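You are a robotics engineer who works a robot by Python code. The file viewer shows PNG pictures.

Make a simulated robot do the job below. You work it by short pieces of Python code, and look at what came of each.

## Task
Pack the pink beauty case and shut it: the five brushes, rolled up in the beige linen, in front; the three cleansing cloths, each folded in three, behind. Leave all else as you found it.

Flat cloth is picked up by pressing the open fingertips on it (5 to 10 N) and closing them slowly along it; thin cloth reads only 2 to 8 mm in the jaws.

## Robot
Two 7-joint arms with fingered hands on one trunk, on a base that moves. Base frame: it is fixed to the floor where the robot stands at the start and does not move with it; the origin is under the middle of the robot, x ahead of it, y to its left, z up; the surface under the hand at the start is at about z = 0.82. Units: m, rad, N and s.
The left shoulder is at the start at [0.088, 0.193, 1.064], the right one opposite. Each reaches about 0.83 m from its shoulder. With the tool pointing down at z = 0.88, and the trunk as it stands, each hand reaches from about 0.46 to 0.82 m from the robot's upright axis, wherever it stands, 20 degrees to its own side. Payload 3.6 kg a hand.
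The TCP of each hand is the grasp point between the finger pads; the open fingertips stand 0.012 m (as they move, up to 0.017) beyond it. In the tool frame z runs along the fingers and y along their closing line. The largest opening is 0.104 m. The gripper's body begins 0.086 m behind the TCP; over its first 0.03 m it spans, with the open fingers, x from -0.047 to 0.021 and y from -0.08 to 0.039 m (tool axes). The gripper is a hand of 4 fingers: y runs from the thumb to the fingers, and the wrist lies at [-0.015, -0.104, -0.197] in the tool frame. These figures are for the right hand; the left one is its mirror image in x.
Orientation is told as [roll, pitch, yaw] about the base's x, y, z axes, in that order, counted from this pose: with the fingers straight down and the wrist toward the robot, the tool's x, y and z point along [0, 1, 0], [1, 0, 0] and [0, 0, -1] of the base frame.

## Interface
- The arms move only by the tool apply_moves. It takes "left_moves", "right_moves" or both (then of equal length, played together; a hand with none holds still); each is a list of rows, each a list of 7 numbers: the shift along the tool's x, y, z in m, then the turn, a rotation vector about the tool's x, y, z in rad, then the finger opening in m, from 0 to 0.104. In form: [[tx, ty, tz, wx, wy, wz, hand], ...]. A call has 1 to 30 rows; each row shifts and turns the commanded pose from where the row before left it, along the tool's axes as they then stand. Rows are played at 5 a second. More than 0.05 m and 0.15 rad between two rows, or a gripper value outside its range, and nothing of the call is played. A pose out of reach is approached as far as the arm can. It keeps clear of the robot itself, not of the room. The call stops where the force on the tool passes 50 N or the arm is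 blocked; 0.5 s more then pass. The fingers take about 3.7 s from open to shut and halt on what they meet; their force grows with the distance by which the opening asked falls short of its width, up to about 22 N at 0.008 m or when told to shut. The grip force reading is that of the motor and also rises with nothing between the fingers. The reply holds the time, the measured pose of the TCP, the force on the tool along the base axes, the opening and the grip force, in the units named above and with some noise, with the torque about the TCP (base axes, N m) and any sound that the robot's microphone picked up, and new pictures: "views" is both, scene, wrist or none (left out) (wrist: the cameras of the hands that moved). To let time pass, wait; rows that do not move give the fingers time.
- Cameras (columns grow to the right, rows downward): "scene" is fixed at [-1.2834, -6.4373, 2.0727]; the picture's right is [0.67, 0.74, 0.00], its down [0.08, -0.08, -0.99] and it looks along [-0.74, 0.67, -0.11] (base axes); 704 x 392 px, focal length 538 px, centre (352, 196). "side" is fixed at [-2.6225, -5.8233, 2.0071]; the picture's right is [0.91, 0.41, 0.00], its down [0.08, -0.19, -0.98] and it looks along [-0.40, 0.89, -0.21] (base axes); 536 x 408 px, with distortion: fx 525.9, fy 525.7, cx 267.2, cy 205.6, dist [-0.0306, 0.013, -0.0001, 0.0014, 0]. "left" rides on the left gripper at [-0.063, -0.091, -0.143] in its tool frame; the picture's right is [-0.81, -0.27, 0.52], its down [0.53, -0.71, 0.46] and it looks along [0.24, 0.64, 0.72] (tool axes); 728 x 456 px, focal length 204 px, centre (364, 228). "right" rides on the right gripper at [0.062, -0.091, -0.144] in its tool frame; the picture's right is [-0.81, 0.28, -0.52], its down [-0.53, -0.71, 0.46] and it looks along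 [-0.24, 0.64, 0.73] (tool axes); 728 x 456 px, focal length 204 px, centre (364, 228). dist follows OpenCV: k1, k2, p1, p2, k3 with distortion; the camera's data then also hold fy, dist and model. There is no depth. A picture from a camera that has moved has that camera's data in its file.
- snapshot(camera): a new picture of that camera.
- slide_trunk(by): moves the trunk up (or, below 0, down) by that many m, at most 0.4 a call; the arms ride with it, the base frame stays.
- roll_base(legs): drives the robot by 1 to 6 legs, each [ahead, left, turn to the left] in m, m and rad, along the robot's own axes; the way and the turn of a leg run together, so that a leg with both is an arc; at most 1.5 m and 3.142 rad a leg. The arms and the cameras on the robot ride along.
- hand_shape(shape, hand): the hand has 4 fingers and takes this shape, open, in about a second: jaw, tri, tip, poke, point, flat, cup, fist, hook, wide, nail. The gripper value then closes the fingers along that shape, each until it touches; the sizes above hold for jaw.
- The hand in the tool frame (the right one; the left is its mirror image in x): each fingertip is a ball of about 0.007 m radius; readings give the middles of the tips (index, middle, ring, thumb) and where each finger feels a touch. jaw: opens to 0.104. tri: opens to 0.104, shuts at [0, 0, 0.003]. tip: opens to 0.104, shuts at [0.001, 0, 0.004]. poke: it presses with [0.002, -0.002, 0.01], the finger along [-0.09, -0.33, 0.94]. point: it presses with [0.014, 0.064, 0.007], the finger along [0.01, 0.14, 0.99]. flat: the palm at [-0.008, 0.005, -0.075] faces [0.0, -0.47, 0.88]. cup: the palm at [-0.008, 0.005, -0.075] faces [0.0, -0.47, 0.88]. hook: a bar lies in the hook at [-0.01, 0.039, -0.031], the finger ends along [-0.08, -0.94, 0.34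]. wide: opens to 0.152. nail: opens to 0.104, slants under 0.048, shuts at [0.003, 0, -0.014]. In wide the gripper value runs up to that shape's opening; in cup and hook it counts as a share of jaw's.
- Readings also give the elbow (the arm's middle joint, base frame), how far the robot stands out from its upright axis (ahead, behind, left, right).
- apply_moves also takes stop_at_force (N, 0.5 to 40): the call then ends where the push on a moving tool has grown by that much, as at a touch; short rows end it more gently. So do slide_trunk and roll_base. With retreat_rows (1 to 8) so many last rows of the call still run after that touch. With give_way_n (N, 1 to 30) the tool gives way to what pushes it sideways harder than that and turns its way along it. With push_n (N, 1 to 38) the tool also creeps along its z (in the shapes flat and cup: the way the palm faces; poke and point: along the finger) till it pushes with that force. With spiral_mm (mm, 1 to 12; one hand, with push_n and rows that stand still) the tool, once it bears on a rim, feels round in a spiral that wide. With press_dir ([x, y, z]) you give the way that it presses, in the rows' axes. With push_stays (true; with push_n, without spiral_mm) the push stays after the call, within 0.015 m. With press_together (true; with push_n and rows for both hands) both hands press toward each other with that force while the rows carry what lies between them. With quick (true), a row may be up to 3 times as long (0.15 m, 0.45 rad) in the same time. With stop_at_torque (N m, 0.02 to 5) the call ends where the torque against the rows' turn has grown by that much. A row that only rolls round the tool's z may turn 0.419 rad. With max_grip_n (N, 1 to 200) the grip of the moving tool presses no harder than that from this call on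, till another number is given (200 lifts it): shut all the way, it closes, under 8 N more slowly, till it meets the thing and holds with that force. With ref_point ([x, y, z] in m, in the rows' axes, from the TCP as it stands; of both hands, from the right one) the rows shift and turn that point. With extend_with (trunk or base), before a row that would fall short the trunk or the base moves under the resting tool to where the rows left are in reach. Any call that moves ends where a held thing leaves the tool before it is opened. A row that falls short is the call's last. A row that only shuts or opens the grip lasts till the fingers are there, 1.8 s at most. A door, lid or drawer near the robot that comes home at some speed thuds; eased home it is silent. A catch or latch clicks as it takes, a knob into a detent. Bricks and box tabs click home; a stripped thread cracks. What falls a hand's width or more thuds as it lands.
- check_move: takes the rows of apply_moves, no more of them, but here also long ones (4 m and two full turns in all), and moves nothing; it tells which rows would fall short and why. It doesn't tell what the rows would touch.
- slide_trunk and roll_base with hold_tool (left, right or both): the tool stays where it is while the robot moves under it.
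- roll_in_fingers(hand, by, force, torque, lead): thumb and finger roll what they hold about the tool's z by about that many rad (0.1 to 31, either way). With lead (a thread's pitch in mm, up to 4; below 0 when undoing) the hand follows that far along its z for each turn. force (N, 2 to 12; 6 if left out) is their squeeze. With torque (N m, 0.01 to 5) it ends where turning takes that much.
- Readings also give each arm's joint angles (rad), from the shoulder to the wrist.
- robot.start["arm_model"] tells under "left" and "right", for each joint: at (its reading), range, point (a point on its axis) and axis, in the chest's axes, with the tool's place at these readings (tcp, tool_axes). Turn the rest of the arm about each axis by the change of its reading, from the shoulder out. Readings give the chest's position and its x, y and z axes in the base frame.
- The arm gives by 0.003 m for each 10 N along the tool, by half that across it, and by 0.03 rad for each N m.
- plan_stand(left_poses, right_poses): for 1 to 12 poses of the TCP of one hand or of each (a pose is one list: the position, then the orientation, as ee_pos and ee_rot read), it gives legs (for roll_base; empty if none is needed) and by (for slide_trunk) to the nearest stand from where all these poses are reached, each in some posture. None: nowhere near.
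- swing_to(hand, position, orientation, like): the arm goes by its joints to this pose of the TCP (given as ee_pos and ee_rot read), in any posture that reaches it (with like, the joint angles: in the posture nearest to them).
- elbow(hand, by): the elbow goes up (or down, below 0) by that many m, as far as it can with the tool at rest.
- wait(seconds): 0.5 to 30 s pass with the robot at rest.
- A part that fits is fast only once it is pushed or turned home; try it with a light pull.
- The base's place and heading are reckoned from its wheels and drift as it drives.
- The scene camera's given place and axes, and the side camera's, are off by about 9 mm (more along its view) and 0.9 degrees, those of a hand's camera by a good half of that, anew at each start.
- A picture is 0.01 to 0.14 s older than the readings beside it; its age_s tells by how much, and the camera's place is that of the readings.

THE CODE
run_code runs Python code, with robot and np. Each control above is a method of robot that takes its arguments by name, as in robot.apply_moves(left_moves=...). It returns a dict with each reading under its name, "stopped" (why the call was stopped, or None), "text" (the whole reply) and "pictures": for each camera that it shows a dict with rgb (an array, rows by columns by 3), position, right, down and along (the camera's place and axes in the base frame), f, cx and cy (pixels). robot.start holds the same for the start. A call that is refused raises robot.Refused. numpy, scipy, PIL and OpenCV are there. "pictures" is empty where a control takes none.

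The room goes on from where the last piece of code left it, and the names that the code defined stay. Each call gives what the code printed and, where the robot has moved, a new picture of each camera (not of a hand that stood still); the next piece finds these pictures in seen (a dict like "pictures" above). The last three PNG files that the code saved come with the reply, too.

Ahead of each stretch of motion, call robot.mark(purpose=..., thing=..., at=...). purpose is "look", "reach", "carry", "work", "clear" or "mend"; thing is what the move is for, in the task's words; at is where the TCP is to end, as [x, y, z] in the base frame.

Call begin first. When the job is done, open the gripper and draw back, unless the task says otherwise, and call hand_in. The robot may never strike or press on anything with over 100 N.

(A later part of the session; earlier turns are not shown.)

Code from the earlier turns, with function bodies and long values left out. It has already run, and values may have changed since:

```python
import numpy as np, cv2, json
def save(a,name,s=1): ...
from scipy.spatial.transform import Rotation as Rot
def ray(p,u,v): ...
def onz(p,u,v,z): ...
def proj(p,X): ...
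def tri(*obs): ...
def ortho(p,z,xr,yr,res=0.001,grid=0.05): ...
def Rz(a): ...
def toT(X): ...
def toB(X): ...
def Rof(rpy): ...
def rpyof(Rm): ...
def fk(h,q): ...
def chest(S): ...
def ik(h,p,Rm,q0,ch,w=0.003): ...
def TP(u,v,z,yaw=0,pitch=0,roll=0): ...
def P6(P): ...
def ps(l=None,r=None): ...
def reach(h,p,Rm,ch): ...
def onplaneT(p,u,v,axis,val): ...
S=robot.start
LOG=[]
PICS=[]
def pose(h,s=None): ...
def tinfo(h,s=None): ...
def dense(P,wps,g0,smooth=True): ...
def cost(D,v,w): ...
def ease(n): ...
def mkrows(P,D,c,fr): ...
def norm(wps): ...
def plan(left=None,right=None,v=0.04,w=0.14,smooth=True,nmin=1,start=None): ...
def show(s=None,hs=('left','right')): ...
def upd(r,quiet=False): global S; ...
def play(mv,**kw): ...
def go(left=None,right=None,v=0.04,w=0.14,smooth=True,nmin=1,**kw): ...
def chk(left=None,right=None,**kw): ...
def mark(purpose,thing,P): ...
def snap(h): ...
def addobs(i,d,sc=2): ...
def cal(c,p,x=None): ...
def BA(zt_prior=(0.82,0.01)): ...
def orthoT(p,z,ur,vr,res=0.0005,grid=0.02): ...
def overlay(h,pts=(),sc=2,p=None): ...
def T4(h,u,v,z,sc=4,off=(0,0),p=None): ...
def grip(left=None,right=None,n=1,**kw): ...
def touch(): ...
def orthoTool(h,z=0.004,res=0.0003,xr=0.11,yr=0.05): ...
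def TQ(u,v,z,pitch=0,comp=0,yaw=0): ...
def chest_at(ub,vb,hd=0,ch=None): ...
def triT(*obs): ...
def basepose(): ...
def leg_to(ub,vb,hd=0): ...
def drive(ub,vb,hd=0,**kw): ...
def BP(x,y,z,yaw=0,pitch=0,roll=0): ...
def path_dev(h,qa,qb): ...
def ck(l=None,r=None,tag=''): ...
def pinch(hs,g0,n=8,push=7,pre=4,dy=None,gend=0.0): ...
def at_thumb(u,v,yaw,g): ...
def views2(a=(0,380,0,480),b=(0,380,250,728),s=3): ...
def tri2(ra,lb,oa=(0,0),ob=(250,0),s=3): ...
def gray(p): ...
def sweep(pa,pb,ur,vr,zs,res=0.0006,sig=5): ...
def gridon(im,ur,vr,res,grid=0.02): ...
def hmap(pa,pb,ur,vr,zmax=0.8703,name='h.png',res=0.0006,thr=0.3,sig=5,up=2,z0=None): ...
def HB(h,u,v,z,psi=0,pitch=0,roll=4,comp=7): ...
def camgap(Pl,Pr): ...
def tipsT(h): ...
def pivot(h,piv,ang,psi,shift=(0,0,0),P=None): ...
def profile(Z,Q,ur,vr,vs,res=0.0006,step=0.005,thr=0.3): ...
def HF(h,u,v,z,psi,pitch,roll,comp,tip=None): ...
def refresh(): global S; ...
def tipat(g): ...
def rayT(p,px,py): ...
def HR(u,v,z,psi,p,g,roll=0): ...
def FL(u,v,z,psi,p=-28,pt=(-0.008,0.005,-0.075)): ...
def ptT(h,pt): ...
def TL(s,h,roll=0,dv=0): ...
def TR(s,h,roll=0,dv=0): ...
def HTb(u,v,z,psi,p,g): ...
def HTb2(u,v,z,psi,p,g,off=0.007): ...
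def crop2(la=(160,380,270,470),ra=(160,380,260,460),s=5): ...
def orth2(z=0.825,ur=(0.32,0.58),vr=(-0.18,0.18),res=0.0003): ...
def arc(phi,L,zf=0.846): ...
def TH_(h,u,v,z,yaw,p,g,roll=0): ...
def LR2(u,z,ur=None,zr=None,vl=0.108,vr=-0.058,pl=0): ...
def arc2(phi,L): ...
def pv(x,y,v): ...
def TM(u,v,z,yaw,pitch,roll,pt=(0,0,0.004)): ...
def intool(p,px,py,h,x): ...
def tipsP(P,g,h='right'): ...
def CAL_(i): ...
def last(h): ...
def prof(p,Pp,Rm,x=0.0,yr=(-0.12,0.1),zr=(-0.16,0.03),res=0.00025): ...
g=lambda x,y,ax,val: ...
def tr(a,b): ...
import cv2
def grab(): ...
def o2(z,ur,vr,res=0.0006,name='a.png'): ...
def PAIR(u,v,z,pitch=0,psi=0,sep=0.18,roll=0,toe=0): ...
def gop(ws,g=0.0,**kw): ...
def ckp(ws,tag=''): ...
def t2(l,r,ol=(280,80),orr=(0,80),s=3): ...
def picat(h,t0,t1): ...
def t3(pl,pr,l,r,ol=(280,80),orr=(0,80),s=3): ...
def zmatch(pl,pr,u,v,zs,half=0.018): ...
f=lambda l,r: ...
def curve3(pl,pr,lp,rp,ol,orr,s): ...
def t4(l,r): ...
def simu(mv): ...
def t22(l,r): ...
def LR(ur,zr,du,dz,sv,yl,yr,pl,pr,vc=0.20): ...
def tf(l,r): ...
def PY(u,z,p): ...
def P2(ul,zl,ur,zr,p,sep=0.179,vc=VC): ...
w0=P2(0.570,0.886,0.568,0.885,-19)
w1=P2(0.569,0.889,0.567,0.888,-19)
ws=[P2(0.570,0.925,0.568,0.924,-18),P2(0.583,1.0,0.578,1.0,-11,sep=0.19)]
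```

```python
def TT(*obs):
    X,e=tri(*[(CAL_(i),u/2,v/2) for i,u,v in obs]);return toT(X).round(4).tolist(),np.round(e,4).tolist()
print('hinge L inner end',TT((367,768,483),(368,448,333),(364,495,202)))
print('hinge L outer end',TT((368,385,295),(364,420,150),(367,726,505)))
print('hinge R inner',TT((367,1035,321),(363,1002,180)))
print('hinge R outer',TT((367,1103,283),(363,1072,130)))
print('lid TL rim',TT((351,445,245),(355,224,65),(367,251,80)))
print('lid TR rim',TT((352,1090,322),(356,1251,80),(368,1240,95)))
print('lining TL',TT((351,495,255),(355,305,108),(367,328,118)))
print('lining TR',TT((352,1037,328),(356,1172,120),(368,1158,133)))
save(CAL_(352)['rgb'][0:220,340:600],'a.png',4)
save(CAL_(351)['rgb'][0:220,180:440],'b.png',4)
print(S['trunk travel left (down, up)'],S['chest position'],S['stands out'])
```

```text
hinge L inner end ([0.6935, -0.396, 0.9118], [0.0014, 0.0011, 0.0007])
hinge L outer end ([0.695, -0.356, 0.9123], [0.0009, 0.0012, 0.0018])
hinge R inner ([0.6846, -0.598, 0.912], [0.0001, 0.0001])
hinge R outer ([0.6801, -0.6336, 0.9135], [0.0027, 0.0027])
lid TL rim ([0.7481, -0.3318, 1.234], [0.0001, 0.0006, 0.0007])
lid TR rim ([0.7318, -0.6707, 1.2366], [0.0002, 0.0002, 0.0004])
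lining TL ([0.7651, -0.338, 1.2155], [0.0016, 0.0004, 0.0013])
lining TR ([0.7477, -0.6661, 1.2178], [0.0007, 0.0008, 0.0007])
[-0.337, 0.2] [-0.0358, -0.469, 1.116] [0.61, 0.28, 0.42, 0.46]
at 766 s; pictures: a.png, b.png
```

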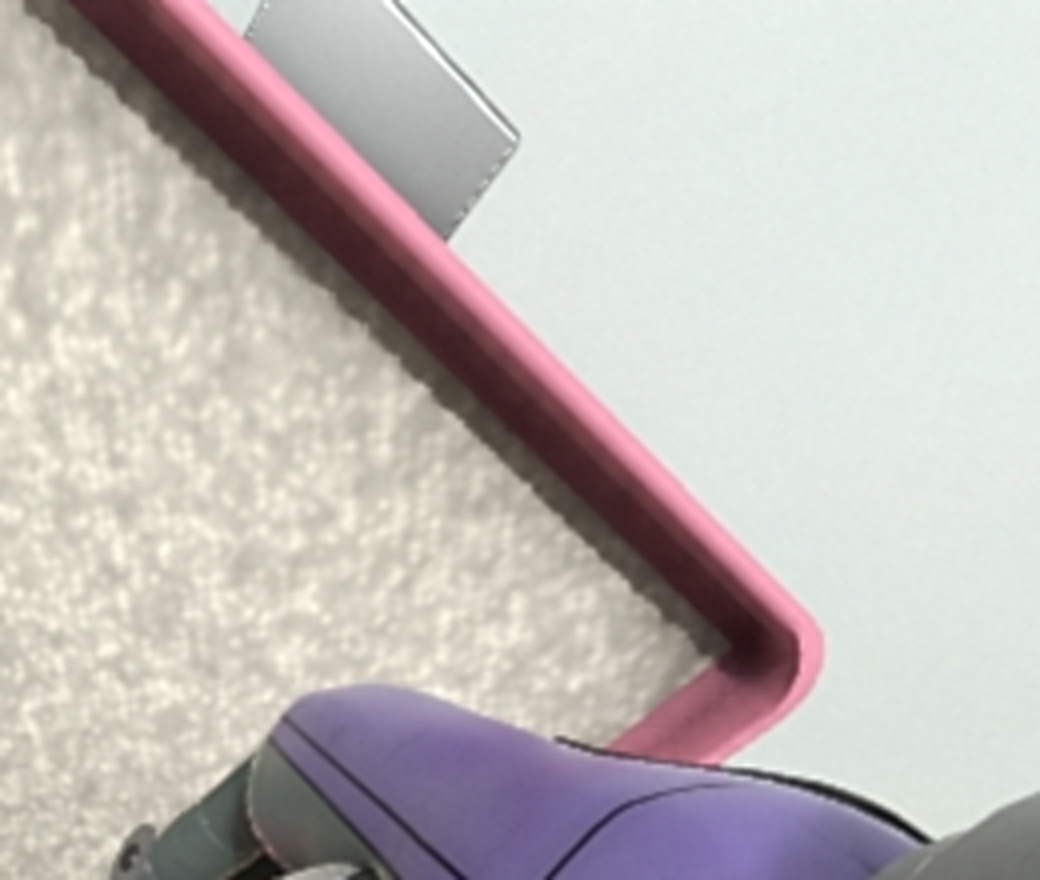

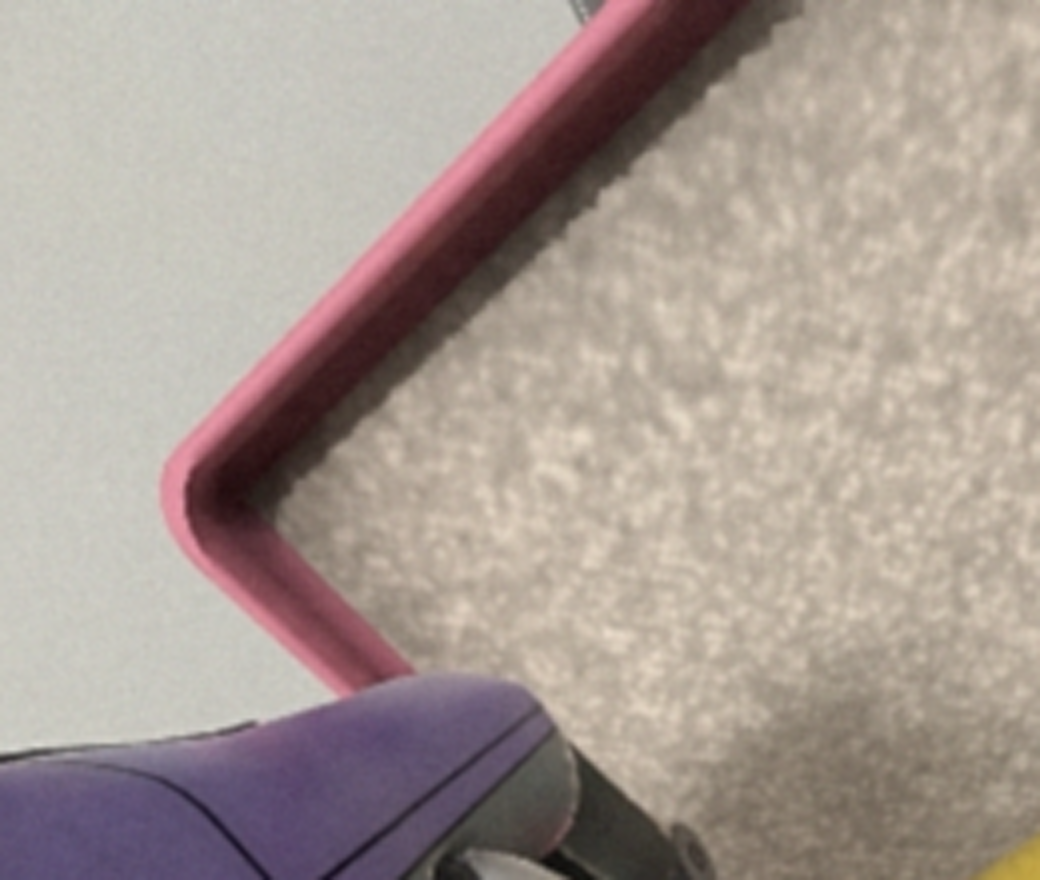

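```python
def views_of(X,margin=25,lo=0):
    out=[]
    for i in range(lo,len(PICS)):
        p=CAL_(i);Xb=toB(X);d=(Xb-p['position'])@p['along']
        if d<0.05: continue
        q=proj(p,Xb)
        if margin<q[0]<728-margin and margin<q[1]<456-margin: out.append((i,PICS[i][0],q.round(0).tolist(),round(float(d),2),toT(p['position']).round(2).tolist()))
    return out
V=views_of([0.765,-0.49,1.25],15)
print(len(V))
for v_ in V: print(v_)
```

```text
23
(1, 'right', [500.0, 180.0], 0.37, [0.35, -0.35, 1.35])
(85, 'right', [650.0, 145.0], 0.46, [0.27, 0.08, 0.94])
(93, 'right', [658.0, 175.0], 0.42, [0.37, 0.08, 0.96])
(108, 'left', [278.0, 78.0], 0.7, [0.51, 0.35, 0.98])
(110, 'left', [278.0, 78.0], 0.7, [0.51, 0.35, 0.98])
(112, 'left', [278.0, 78.0], 0.7, [0.51, 0.35, 0.98])
(114, 'left', [278.0, 78.0], 0.7, [0.51, 0.35, 0.98])
(121, 'left', [117.0, 104.0], 0.45, [0.44, 0.15, 1.01])
(123, 'left', [153.0, 137.0], 0.51, [0.4, 0.15, 1.04])
(125, 'left', [168.0, 182.0], 0.61, [0.3, 0.17, 0.97])
(127, 'left', [96.0, 140.0], 0.5, [0.31, 0.17, 0.95])
(136, 'right', [645.0, 112.0], 0.44, [0.34, 0.12, 0.95])
(138, 'right', [543.0, 159.0], 0.61, [0.31, 0.12, 0.91])
(140, 'right', [700.0, 80.0], 0.39, [0.31, 0.12, 0.98])
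(151, 'left', [26.0, 86.0], 0.36, [0.43, 0.14, 1.08])
(153, 'left', [46.0, 100.0], 0.38, [0.42, 0.15, 1.1])
(181, 'left', [208.0, 110.0], 0.62, [0.47, 0.25, 0.95])
(182, 'left', [202.0, 107.0], 0.58, [0.46, 0.2, 0.95])
(204, 'left', [216.0, 121.0], 0.66, [0.4, 0.27, 0.96])
(290, 'right', [573.0, 208.0], 0.61, [0.34, 0.27, 1.31])
(316, 'right', [600.0, 242.0], 0.57, [0.44, 0.31, 1.26])
(347, 'right', [688.0, 287.0], 0.43, [0.41, 0.24, 1.24])
(350, 'right', [688.0, 287.0], 0.43, [0.41, 0.24, 1.24])
at 766 s; pictures: none, as the robot has not moved
```

```python
def cropat(i,X,h=55,s=5):
    p=CAL_(i);q=proj(p,toB(X)).round().astype(int)
    im=np.pad(p['rgb'],((h,h),(h,h),(0,0)));c=im[q[1]:q[1]+2*h,q[0]:q[0]+2*h]
    return cv2.resize(c,None,fx=s,fy=s,interpolation=cv2.INTER_CUBIC)
X=[0.765,-0.49,1.25]
save(np.vstack([np.hstack([cropat(i,X,45) for i in (1,93,290)]),np.hstack([cropat(i,X,45) for i in (123,153,316)])]),'a.png',1)
save(CAL_(1)['rgb'],'b.png',2)
V=views_of([0.36,-0.48,0.88],30);print([(v_[0],v_[3],v_[4]) for v_ in V if v_[4][0]<0.32 and v_[3]<0.45])
```

```text
[(138, 0.34, [0.31, 0.12, 0.91]), (140, 0.35, [0.31, 0.12, 0.98])]
at 766 s; pictures: a.png, b.png
```

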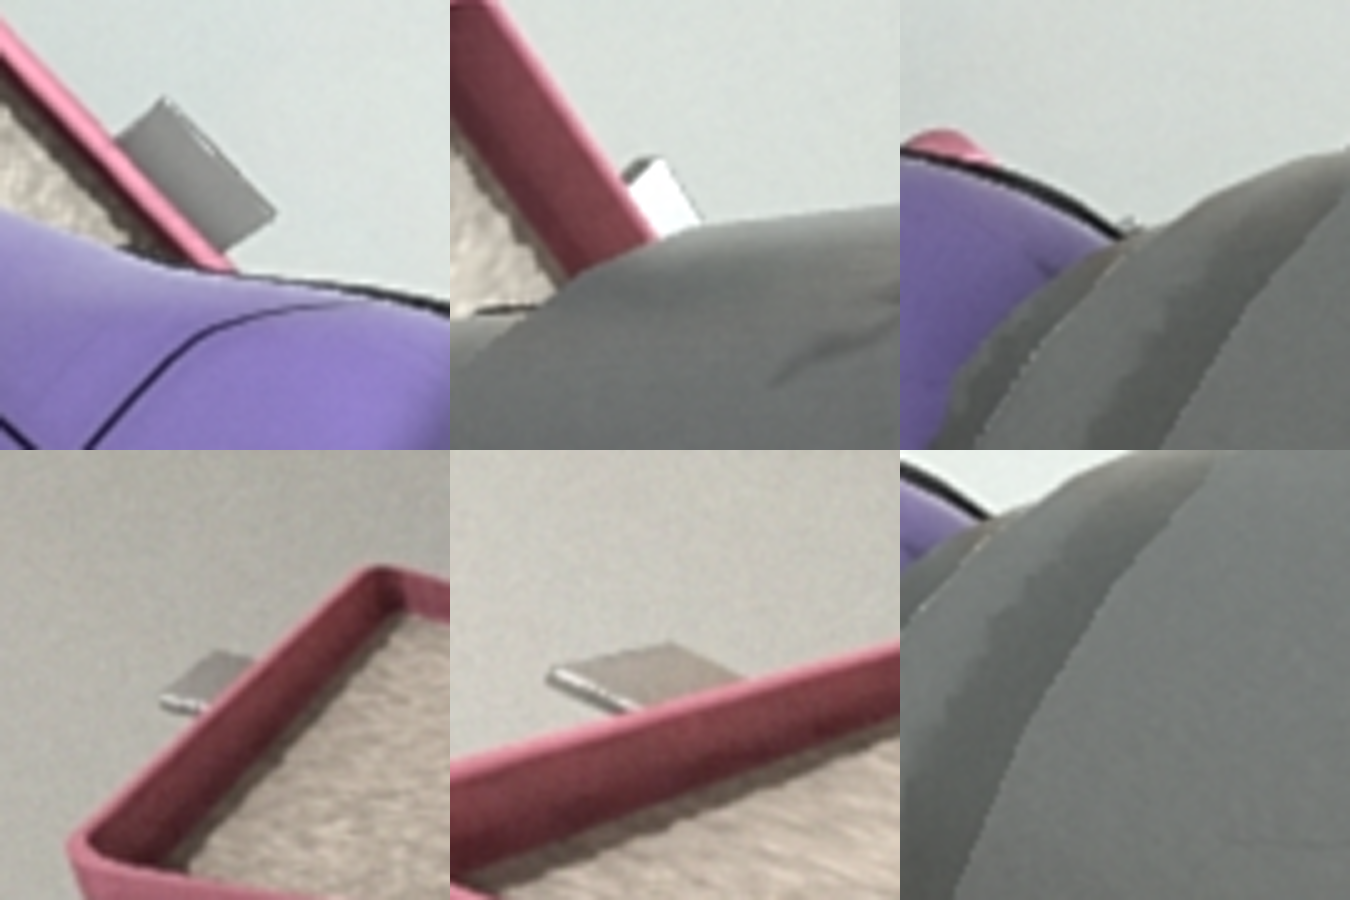

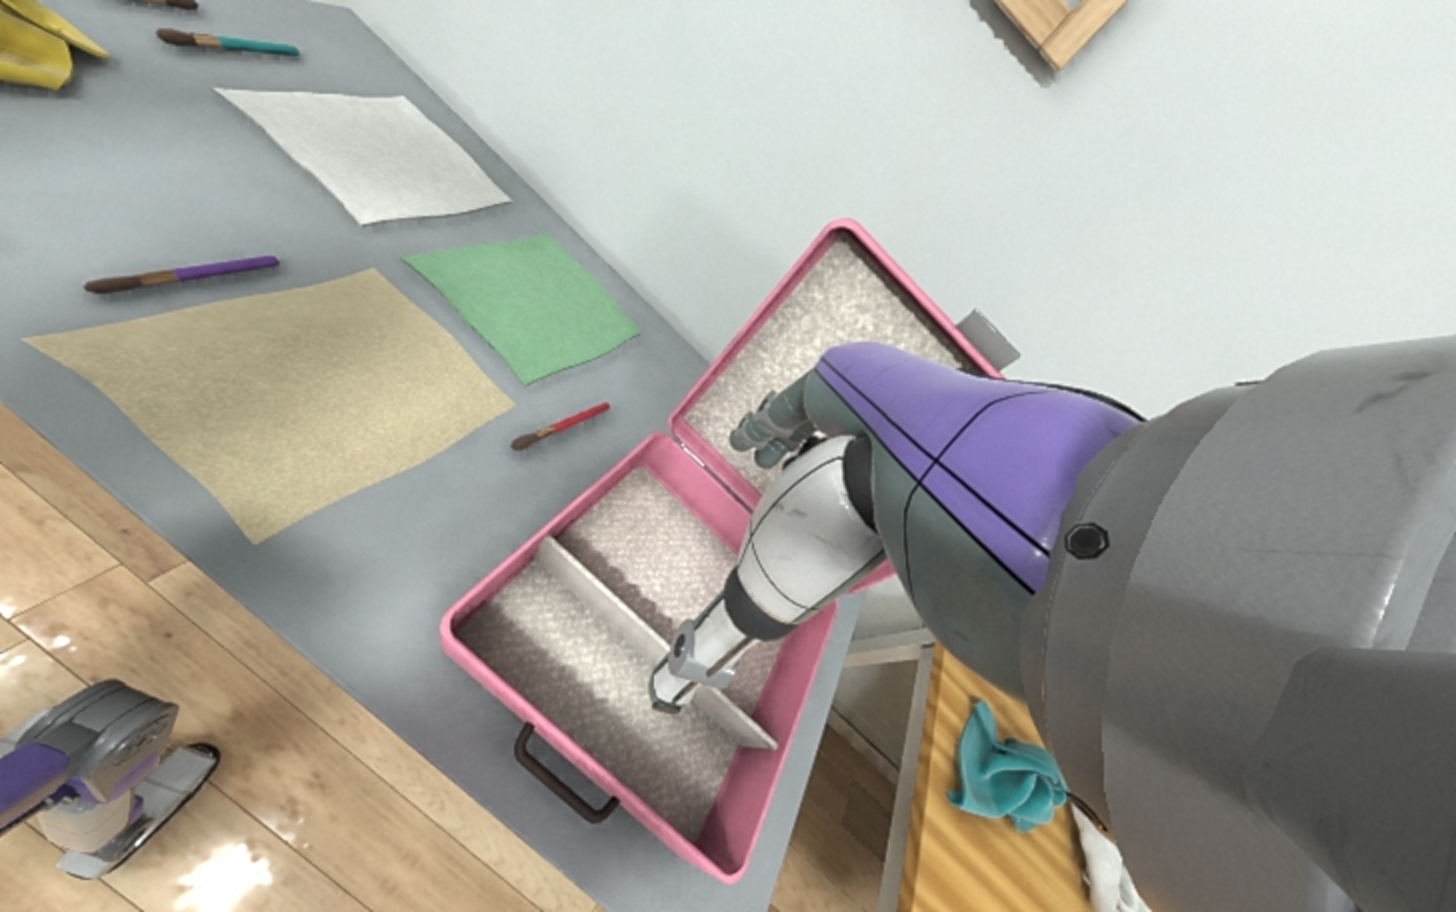

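```python
HG=np.array([0.689,-0.4985,0.912]);PSL=np.radians(-2.7)
eu=np.array([np.cos(PSL),np.sin(PSL),0]);ev=np.array([-np.sin(PSL),np.cos(PSL),0]);ez=np.array([0,0,1.])
def lidax(a):
    a=np.radians(a);return -np.cos(a)*eu+np.sin(a)*ez, np.sin(a)*eu+np.cos(a)*ez   # radial, outward normal
def LP(a,R,d,w=0):
    er,en=lidax(a);return HG+R*er+d*en+w*ev
def lidc(X,a=99):
    er,en=lidax(a);Y=np.array(X)-HG;return np.round([Y@er,Y@en,Y@ev],4)
print(lidc([0.7481,-0.3318,1.234]),lidc([0.7318,-0.6707,1.2366]),lidc([0.7651,-0.338,1.2155]),lidc([0.7477,-0.6661,1.2178]))
def onlid(i,u,v,d,a=99):
    o,dr=ray(CAL_(i),u,v);o=toT(o);dr=toT(dr);er,en=lidax(a)
    t=(d-(o-HG)@en)/(dr@en);return lidc(o+t*dr,a)
for d in (0,0.01,0.02,0.03):
    print(d,onlid(352,470,33.75,d),onlid(352,451,60,d),onlid(352,401.3,9,d),onlid(351,327.5,5,d))
q=proj(CAL_(1),toB([0.765,-0.49,1.25])).round()
for d in (0,0.01,0.02,0.03):
    print(d,onlid(1,q[0]-45+165/5,q[1]-45+97/5,d),onlid(1,q[0]-45+276/5,q[1]-45+212/5,d),'rimTL',onlid(1,845/2,219/2,0))
```

```text
[0.326  0.0002 0.1693] [ 0.3286 -0.0005 -0.17  ] [0.3105 0.0201 0.1639] [ 0.3124  0.0179 -0.1646]
0 [ 0.3523  0.     -0.0289] [ 0.3322  0.     -0.0292] [0.3327 0.     0.0282] [ 0.3308 -0.      0.0298]
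0.01 [ 0.3546  0.01   -0.0298] [ 0.3337  0.01   -0.0301] [0.3342 0.01   0.0296] [0.3323 0.01   0.0289]
0.02 [ 0.3569  0.02   -0.0307] [ 0.3351  0.02   -0.031 ] [0.3356 0.02   0.0311] [0.3338 0.02   0.0279]
0.03 [ 0.3592  0.03   -0.0315] [ 0.3366  0.03   -0.0319] [0.3371 0.03   0.0326] [0.3353 0.03   0.0269]
0 [0.3592 0.     0.0657] [0.3602 0.     0.0125] rimTL [0.3341 0.     0.196 ]
0.01 [0.3587 0.01   0.0641] [0.3598 0.01   0.0095] rimTL [0.3341 0.     0.196 ]
0.02 [0.3582 0.02   0.0624] [0.3593 0.02   0.0066] rimTL [0.3341 0.     0.196 ]
0.03 [0.3577 0.03   0.0608] [0.3589 0.03   0.0036] rimTL [0.3341 0.     0.196 ]
at 766 s; pictures: none, as the robot has not moved
```

```python
def LID(a,pitch,yaw=-2.7,R=0.345,d=0.007,w=0.0,roll=0):
    X=LP(a,R,d,w);return TP(X[0],X[1],X[2],yaw,pitch,roll)
for p0,p1 in ((-30,-57),(-38,-45),(-45,-45),(-35,-35)):
    W=[LID(a,p0+(p1-p0)*(99-a)/99) for a in (99,80,60,40,20,0)]
    print(p0,p1)
    try: ps(r=W)
    except Exception as e: print('err',e)
```

```text
-30 -57
-38 -45
-45 -45
-35 -35
at 766 s; pictures: scene, side
```

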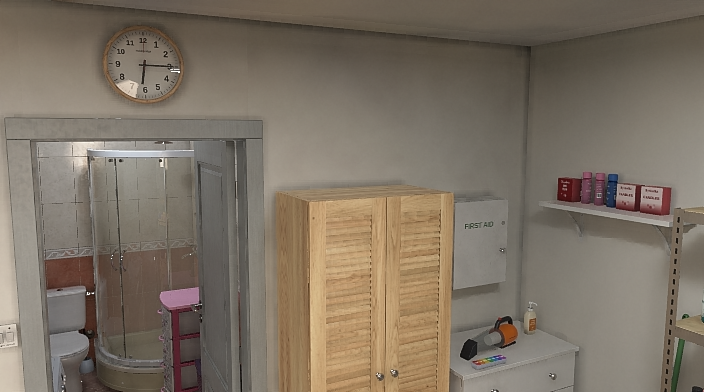

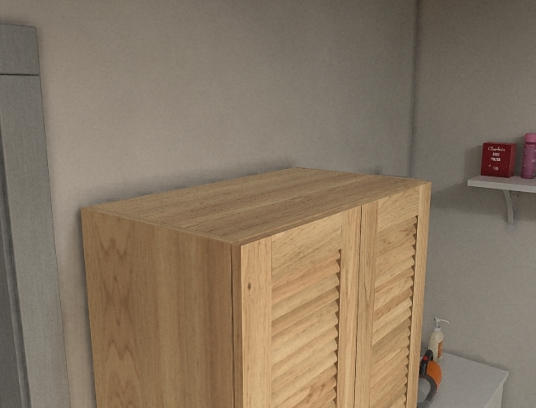

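```python
for p0,p1 in ((-30,-57),(-38,-45),(-45,-45),(-35,-35)):
    W=[LID(a,p0+(p1-p0)*(99-a)/99) for a in (99,80,60,40,20,0)]
    print(p0,p1,'R',ps(r=W));print('   L',ps(l=W))
print(robot.start['arm_model']['right'])
print(S['chest position'],S['chest axes'],S['right_elbow'],S['robot x, y, heading'])
```

```text
-30 -57 R legs: [[0.0, -0.15, 0.0], [0.0, 0.0, 0.524]] by: 0.1
   L legs: [[0.0, 0.075, 0.0], [0.0, 0.0, -0.262]] by: 0.1
-38 -45 R legs: [[0.0, -0.15, 0.0], [0.0, 0.0, 0.524]] by: 0.1
   L legs: [[0.0, 0.075, 0.0], [0.0, 0.0, -0.262]] by: 0.1
-45 -45 R legs: [[0.0, -0.15, 0.0], [0.0, 0.0, 0.524]] by: 0.1
   L legs: [[0.0, 0.075, 0.0], [0.0, 0.0, -0.262]] by: 0.1
-35 -35 R legs: [[0.0, -0.15, 0.0], [0.0, 0.0, 0.524]] by: 0.1
   L legs: [[0.0, 0.075, 0.0], [0.0, 0.0, -0.262]] by: 0.1
{'at': [1.1945, 2.01341, 0.14748, 1.49505, 2.00154, -1.6797, -0.0089], 'range': [[-1.15192, 2.96706], [-0.40143, 2.56563], [-2.56563, 2.56563], [0.03491, 2.51327], [-2.86234, 2.86234], [-2.00713, 2.00713], [-3.00197, 3.00197]], 'point': [[0.02, -0.1246, 0.0], [0.02, -0.1926, 0.0], [-0.0173, -0.2772, 0.0147], [-0.0973, -0.4727, 0.0774], [-0.0901, -0.4996, 0.1699], [-0.0492, -0.5008, 0.3614], [0.003, -0.5011, 0.3441]], 'axis': [[0.0, -1.0, 0.0], [-0.3675, 0.0, -0.93], [-0.3983, -0.9036, 0.1574], [-0.8853, 0.4236, 0.1918], [0.2091, -0.0056, 0.9779], [-0.0078, -1.0, -0.0041], [0.9493, -0.0061, -0.3142]], 'slides': [False, False, False, False, False, False, False], 'tcp': [0.149, -0.4872, 0.2586], 'tool_axes': [[0.005, 1.0, -0.0044], [0.8223, -0.0016, 0.5691], [0.569, -0.0064, -0.8223]]}
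[-0.0358, -0.469, 1.116] [[0.8163, -0.2175, -0.535], [0.2575, 0.9663, 0.0], [0.517, -0.1378, 0.8448]] [0.112, -0.914, 1.091] [-0.0963, -0.4536, -0.261]
at 766 s; pictures: scene, side
```

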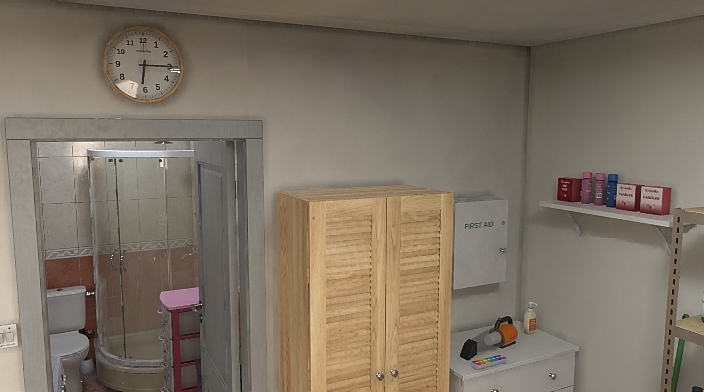

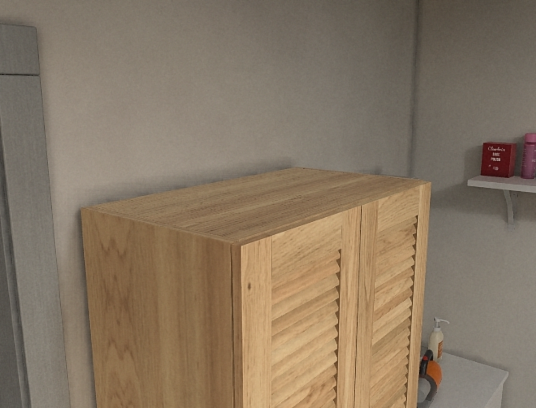

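```python
def rows_to(h,W,g=0.03):
    P,Rm=pose(h);out=[]
    for Q,Rq in W:
        out.append([*map(float,Rm.T@(Q-P)),*map(float,Rot.from_matrix(Rm.T@Rq).as_rotvec()),g]);P,Rm=Q,Rq
    return out
def shifted(W,du,dv,dh=0):
    "poses as the robot would see them if its base stood shifted"
    b=np.array(basepose()[:2]);B=toB([b[0],b[1],0]);Bn=toB([b[0]+du,b[1]+dv,0]);Rr=Rz(-np.radians(dh))
    return [(B+Rr@(Q-Bn),Rr@Rq) for Q,Rq in W]
def cks(h,W,du=0,dv=0,dh=0):
    t=robot.check_move(**{h+'_moves':rows_to(h,shifted(W,du,dv,dh))})['text']
    return ' / '.join(x for x in t.split('\n') if 'fingertips' not in x)[:420]
AN=(99,90,80,70,60,50,40,30,20,10,0)
for p0,p1 in ((-35,-50),):
    W=[TP(0.62,-0.55,1.2,0,-25)]+[LID(a,p0+(p1-p0)*(99-a)/99) for a in AN]
    for du,dv in ((0,0),(-0.06,0.1),(-0.1,0.15)):
        print(p0,p1,du,dv,cks('right',W,du,dv));print()
```

```text
-35 -50 0 0 right hand would fall short: row 8, 9, 10, 11, 12 (row 8: the arm would meet the robot's body; short by 0.053 m and 0.035 rad; the last pose is in reach with the trunk moved by 0.05 m; with extend_with the robot looks for a place from which the rows are in reach)

-35 -50 -0.06 0.1 right hand would fall short: row 8, 9, 10, 11, 12 (row 8: joint 4 at its end (1 is at the shoulder); short by 0.033 m and 0.017 rad; the last pose is in reach with the trunk moved by 0.1 m; with extend_with the robot looks for a place from which the rows are in reach)

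-35 -50 -0.1 0.15 right hand would fall short: row 8, 9, 10, 11, 12 (row 8: joint 4 at its end (1 is at the shoulder); short by 0.008 m and 0.0 rad; the last pose is in reach with the trunk moved by 0.1 m; with extend_with the robot looks for a place from which the rows are in reach)
at 766 s; pictures: scene, side
```

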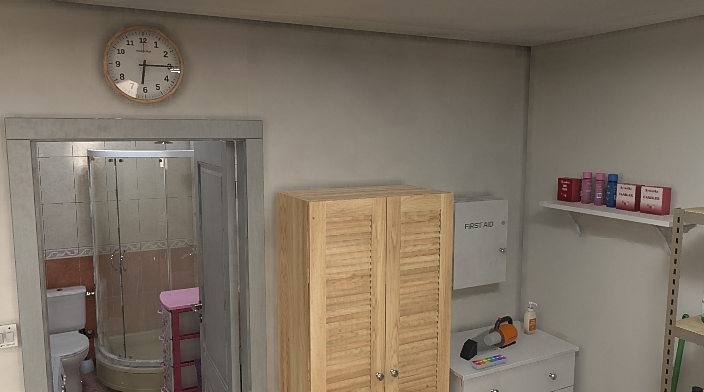

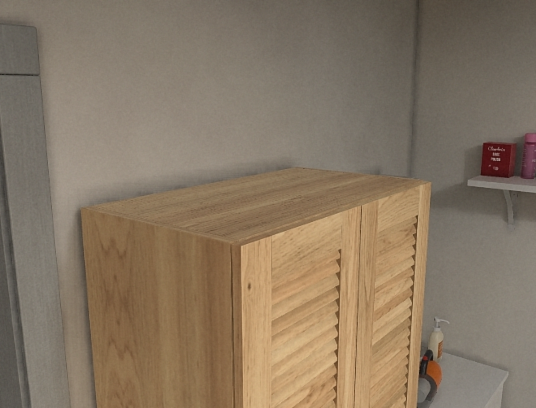

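```python
for p0,p1 in ((-35,-50),(-35,-42)):
    W=[TP(0.62,-0.55,1.2,0,-25),LID(99,p0,R=0.385)]+[LID(a,p0+(p1-p0)*(99-a)/99) for a in AN]
    for du,dv in ((-0.15,0.15),(-0.18,0.2),(-0.14,0.25),(-0.1,0.3),(-0.05,0.4)):
        print(p0,p1,du,dv,cks('right',W,du,dv)[:190])
```

```text
-35 -50 -0.15 0.15 right hand would fall short: row 2, 3, 4, 10, 11, 12, 13 (row 2: the arm is stretched; short by 0.083 m and 0.087 rad; the last pose is in reach with the trunk moved by 0.05 m; with extend_w
-35 -50 -0.18 0.2 right hand would fall short: row 2, 3, 4, 11, 12, 13 (row 2: the arm is stretched; short by 0.128 m and 0.14 rad; another posture of the arm reaches the last pose; with extend_with the robot
-35 -50 -0.14 0.25 right hand would fall short: row 2, 3, 4, 10, 11, 12, 13 (row 2: the arm is stretched; short by 0.089 m and 0.087 rad; the last pose is in reach with the trunk moved by 0.05 m; with extend_w
-35 -50 -0.1 0.3 right hand would fall short: row 2, 3, 10, 11, 12, 13 (row 2: the arm is stretched; short by 0.055 m and 0.07 rad; the last pose is in reach with the trunk moved by 0.05 m; with extend_with 
-35 -50 -0.05 0.4 right hand would fall short: row 2, 3 (row 2: the arm is stretched; short by 0.047 m and 0.052 rad; another posture of the arm reaches the last pose; with extend_with the robot looks for a p
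-35 -42 -0.15 0.15 right hand would fall short: row 2, 3, 4, 11, 12, 13 (row 2: the arm is stretched; short by 0.083 m and 0.087 rad; the last pose is in reach with the trunk moved by 0.05 m; with extend_with 
-35 -42 -0.18 0.2 right hand would fall short: row 2, 3, 4, 11, 12, 13 (row 2: the arm is stretched; short by 0.128 m and 0.14 rad; the last pose is in reach with the trunk moved by 0.05 m; with extend_with t
-35 -42 -0.14 0.25 right hand would fall short: row 2, 3, 4, 11, 12, 13 (row 2: the arm is stretched; short by 0.089 m and 0.087 rad; the last pose is in reach with the trunk moved by 0.05 m; with extend_with 
-35 -42 -0.1 0.3 right hand would fall short: row 2, 3, 10, 11, 12, 13 (row 2: the arm is stretched; short by 0.055 m and 0.07 rad; the last pose is in reach with the trunk moved by 0.05 m; with extend_with 
-35 -42 -0.05 0.4 right hand would fall short: row 2, 3 (row 2: the arm is stretched; short by 0.047 m and 0.052 rad; another posture of the arm reaches the last pose; with extend_with the robot looks for a p
at 766 s; pictures: scene, side
```

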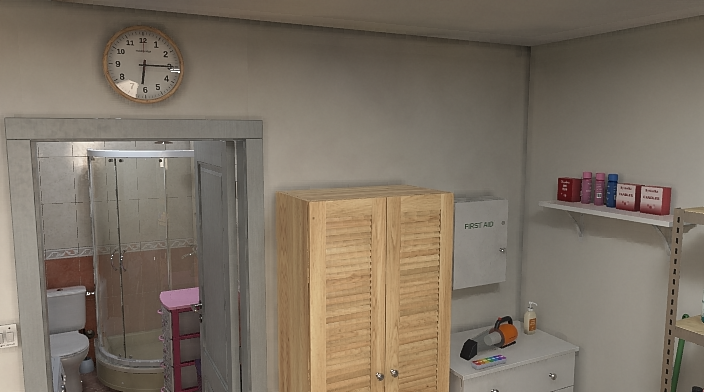

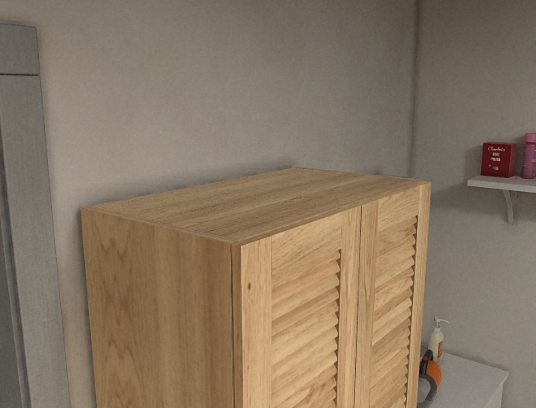

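```python
seenrows=set()
for L in LOG:
    if 'chest position' not in L: continue
    x,y,hd=L['robot x, y, heading'];c=np.array(L['chest position']);fx=(c[0]-x)*np.cos(hd)+(c[1]-y)*np.sin(hd)
    key=(round(c[2],2),round(fx,2),round(float(np.degrees(np.arcsin(-L['chest axes'][0][2])))),tuple(L['trunk travel left (down, up)']))
    if key[:3] not in seenrows: seenrows.add(key[:3]);print(key)
print(robot.start['text'][:3000])
```

```text
(np.float64(1.08), np.float64(0.07), 35, (-0.293, 0.243))
(np.float64(1.07), np.float64(0.07), 35, (-0.293, 0.243))
(np.float64(1.12), np.float64(0.06), 32, (-0.337, 0.199))
(np.float64(1.11), np.float64(0.06), 32, (-0.337, 0.2))
(np.float64(1.11), np.float64(0.07), 33, (-0.336, 0.201))
(np.float64(1.12), np.float64(0.07), 32, (-0.339, 0.197))
time_s: 0.0
left_ee_pos: [0.4447, -0.0118, 1.2714]
left_ee_rot: [-0.002, 0.0, 0.0]
left_wrist_force: [0.0, 0.0, 0.0]
left_moment: [0.0, 0.0, 0.0]
left_gripper_width: 0.1037
left_grasp_force: 0.0
left_shape: jaw
left_fingertips: [[-0.0058, 0.0587, 0.003], [0.0115, 0.0592, 0.0038], [0.0282, 0.0597, 0.0002], [0.0, -0.0592, 0.002]]
left_joint angles: [2.943, 0.195, -1.171, 1.3, 1.576, -2.009, 1.131]
left_elbow: [0.304, 0.227, 1.288]
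right_ee_pos: [0.3409, -0.4872, 1.2033]
right_ee_rot: [-0.007, -0.002, -0.002]
right_wrist_force: [0.0, 0.0, 0.0]
right_moment: [0.0, 0.0, 0.0]
right_gripper_width: 0.1037
right_grasp_force: 0.1
right_shape: jaw
right_fingertips: [[0.0063, 0.0579, 0.0031], [-0.0109, 0.0586, 0.0042], [-0.0282, 0.0588, -0.0001], [0.0001, -0.0597, 0.0016]]
right_joint angles: [1.194, 2.014, 0.148, 1.496, 2.002, -1.679, -0.009]
right_elbow: [0.035, -0.473, 1.194]
trunk travel left (down, up): [-0.293, 0.243]
robot x, y, heading: [-0.0013, 0.0012, 0.0]
stands out: [0.52, 0.28, 0.3, 0.56]
chest position: [0.0714, -0.0, 1.0751]
chest axes: [[0.823, 0.0, -0.568], [0.0, 1.0, 0.0], [0.568, 0.0, 0.823]]
at 766 s; pictures: none, as the robot has not moved
```

```python
def trunked(W,by):
    c=np.array(S['chest position']);A=np.array(S['chest axes']).T;hd=S['robot x, y, heading'][2]
    f=np.array([np.cos(hd),np.sin(hd),0]);cn=c+[0,0,by]-f*0.27*by
    Rr=Rot.from_rotvec(A[:,1]*np.radians(65*by)).as_matrix()
    return [(c+Rr@(Q-cn),Rr@Rq) for Q,Rq in W]
def ckt(h,W,du,dv,by,dh=0):
    t=robot.check_move(**{h+'_moves':rows_to(h,trunked(shifted(W,du,dv,dh),by))})['text']
    return ' / '.join(x for x in t.split('\n') if 'fingertips' not in x)[:150]
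p0,p1=-35,-48
W=[TP(0.62,-0.55,1.22,0,-25),LID(99,p0,R=0.38)]+[LID(a,p0+(p1-p0)*(99-a)/99) for a in AN]
for by in (0.12,0.19):
    for du,dv in ((0,0),(-0.05,0.0),(0,0.15),(-0.05,0.15),(0,0.3),(-0.04,0.3)):
        print(by,du,dv,ckt('right',W,du,dv,by))
```

```text
0.12 0 0 right hand would fall short: row 6, 7, 8, 9, 10, 11, 12, 13 (row 6: the arm would meet the other arm; short by 0.044 m and 0.017 rad; another posture 
0.12 -0.05 0.0 right hand would fall short: row 7, 8, 9, 10, 11, 12, 13 (row 7: the arm would meet the other arm; short by 0.063 m and 0.035 rad; another posture of 
0.12 0 0.15 right hand would fall short: row 8, 9, 10, 11, 12, 13 (row 8: joint 4 at its end (1 is at the shoulder); short by 0.052 m and 0.035 rad; another postu
0.12 -0.05 0.15 right hand would fall short: row 9, 10, 11, 12, 13 (row 9: joint 4 at its end (1 is at the shoulder); short by 0.061 m and 0.035 rad; another posture 
0.12 0 0.3 right hand would fall short: row 8, 9, 10, 11, 12, 13 (row 8: joint 4 at its end (1 is at the shoulder); short by 0.008 m and 0.0 rad; another posture
0.12 -0.04 0.3 right hand would fall short: row 9, 10, 11, 12, 13 (row 9: joint 4 at its end (1 is at the shoulder); short by 0.021 m and 0.017 rad; another posture 
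0.19 0 0 every row is in reach
0.19 -0.05 0.0 every row is in reach
0.19 0 0.15 right hand would fall short: row 8, 9, 10, 11, 12, 13 (row 8: joint 4 at its end (1 is at the shoulder); short by 0.04 m and 0.017 rad; another postur
0.19 -0.05 0.15 right hand would fall short: row 9, 10, 11, 12 (row 9: joint 4 at its end (1 is at the shoulder); short by 0.026 m and 0.017 rad; another posture of t
0.19 0 0.3 right hand would fall short: row 9, 10, 11 (row 9: joint 4 at its end (1 is at the shoulder); short by 0.037 m and 0.017 rad; another posture of the a
0.19 -0.04 0.3 every row is in reach
at 766 s; pictures: scene, side
```

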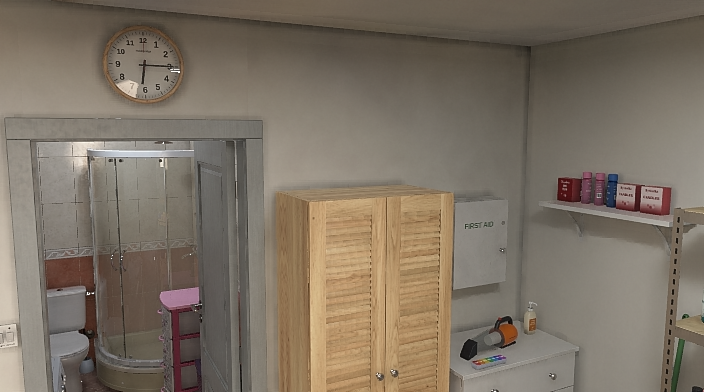

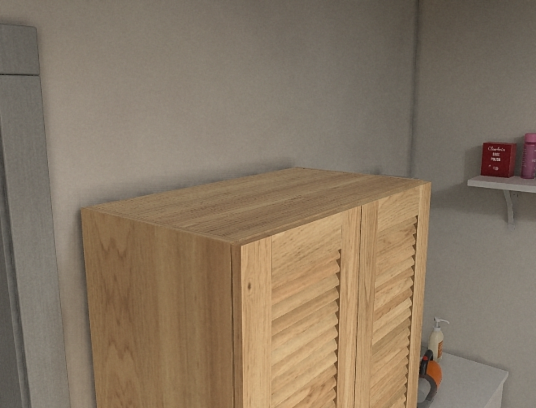

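```python
mark('reach','lid of the pink beauty case',TP(0.578,-0.581,1.19))
r=upd(robot.slide_trunk(by=0.19));show()
print(S['chest position'],S['chest axes'],S['trunk travel left (down, up)'],basepose())
snap('left');snap('right')
save(last('left')['rgb'],'a.png',2);save(last('right')['rgb'],'b.png',2)
```

```text
stops so far: 1
left uvz,yaw,pitch,roll [0.5837, -0.3915, 1.188, -1.8, -10.9, 0.0] w 0.032 gf 0.0 F [-0.7, 0.4, 0.5] q [1.339, 0.414, -0.848, 1.768, 0.546, -1.658, 0.836]
right uvz,yaw,pitch,roll [0.5794, -0.5811, 1.1878, -1.6, -10.7, -0.2] w 0.0331 gf 0.0 F [0.2, 0.1, 0.8] q [1.339, 0.552, -0.848, 1.831, 0.602, -1.655, 0.871]
[-0.1051, -0.4504, 1.3081] [[0.9536, -0.2541, -0.1613], [0.2575, 0.9663, -0.0001], [0.1559, -0.0415, 0.9869]] [-0.527, 0.01] (np.float64(0.025286378029723833), np.float64(-0.46299891909823926), np.float64(0.14580154708551218))
at 769 s; pictures: scene, right, left, side, a.png, b.png
```

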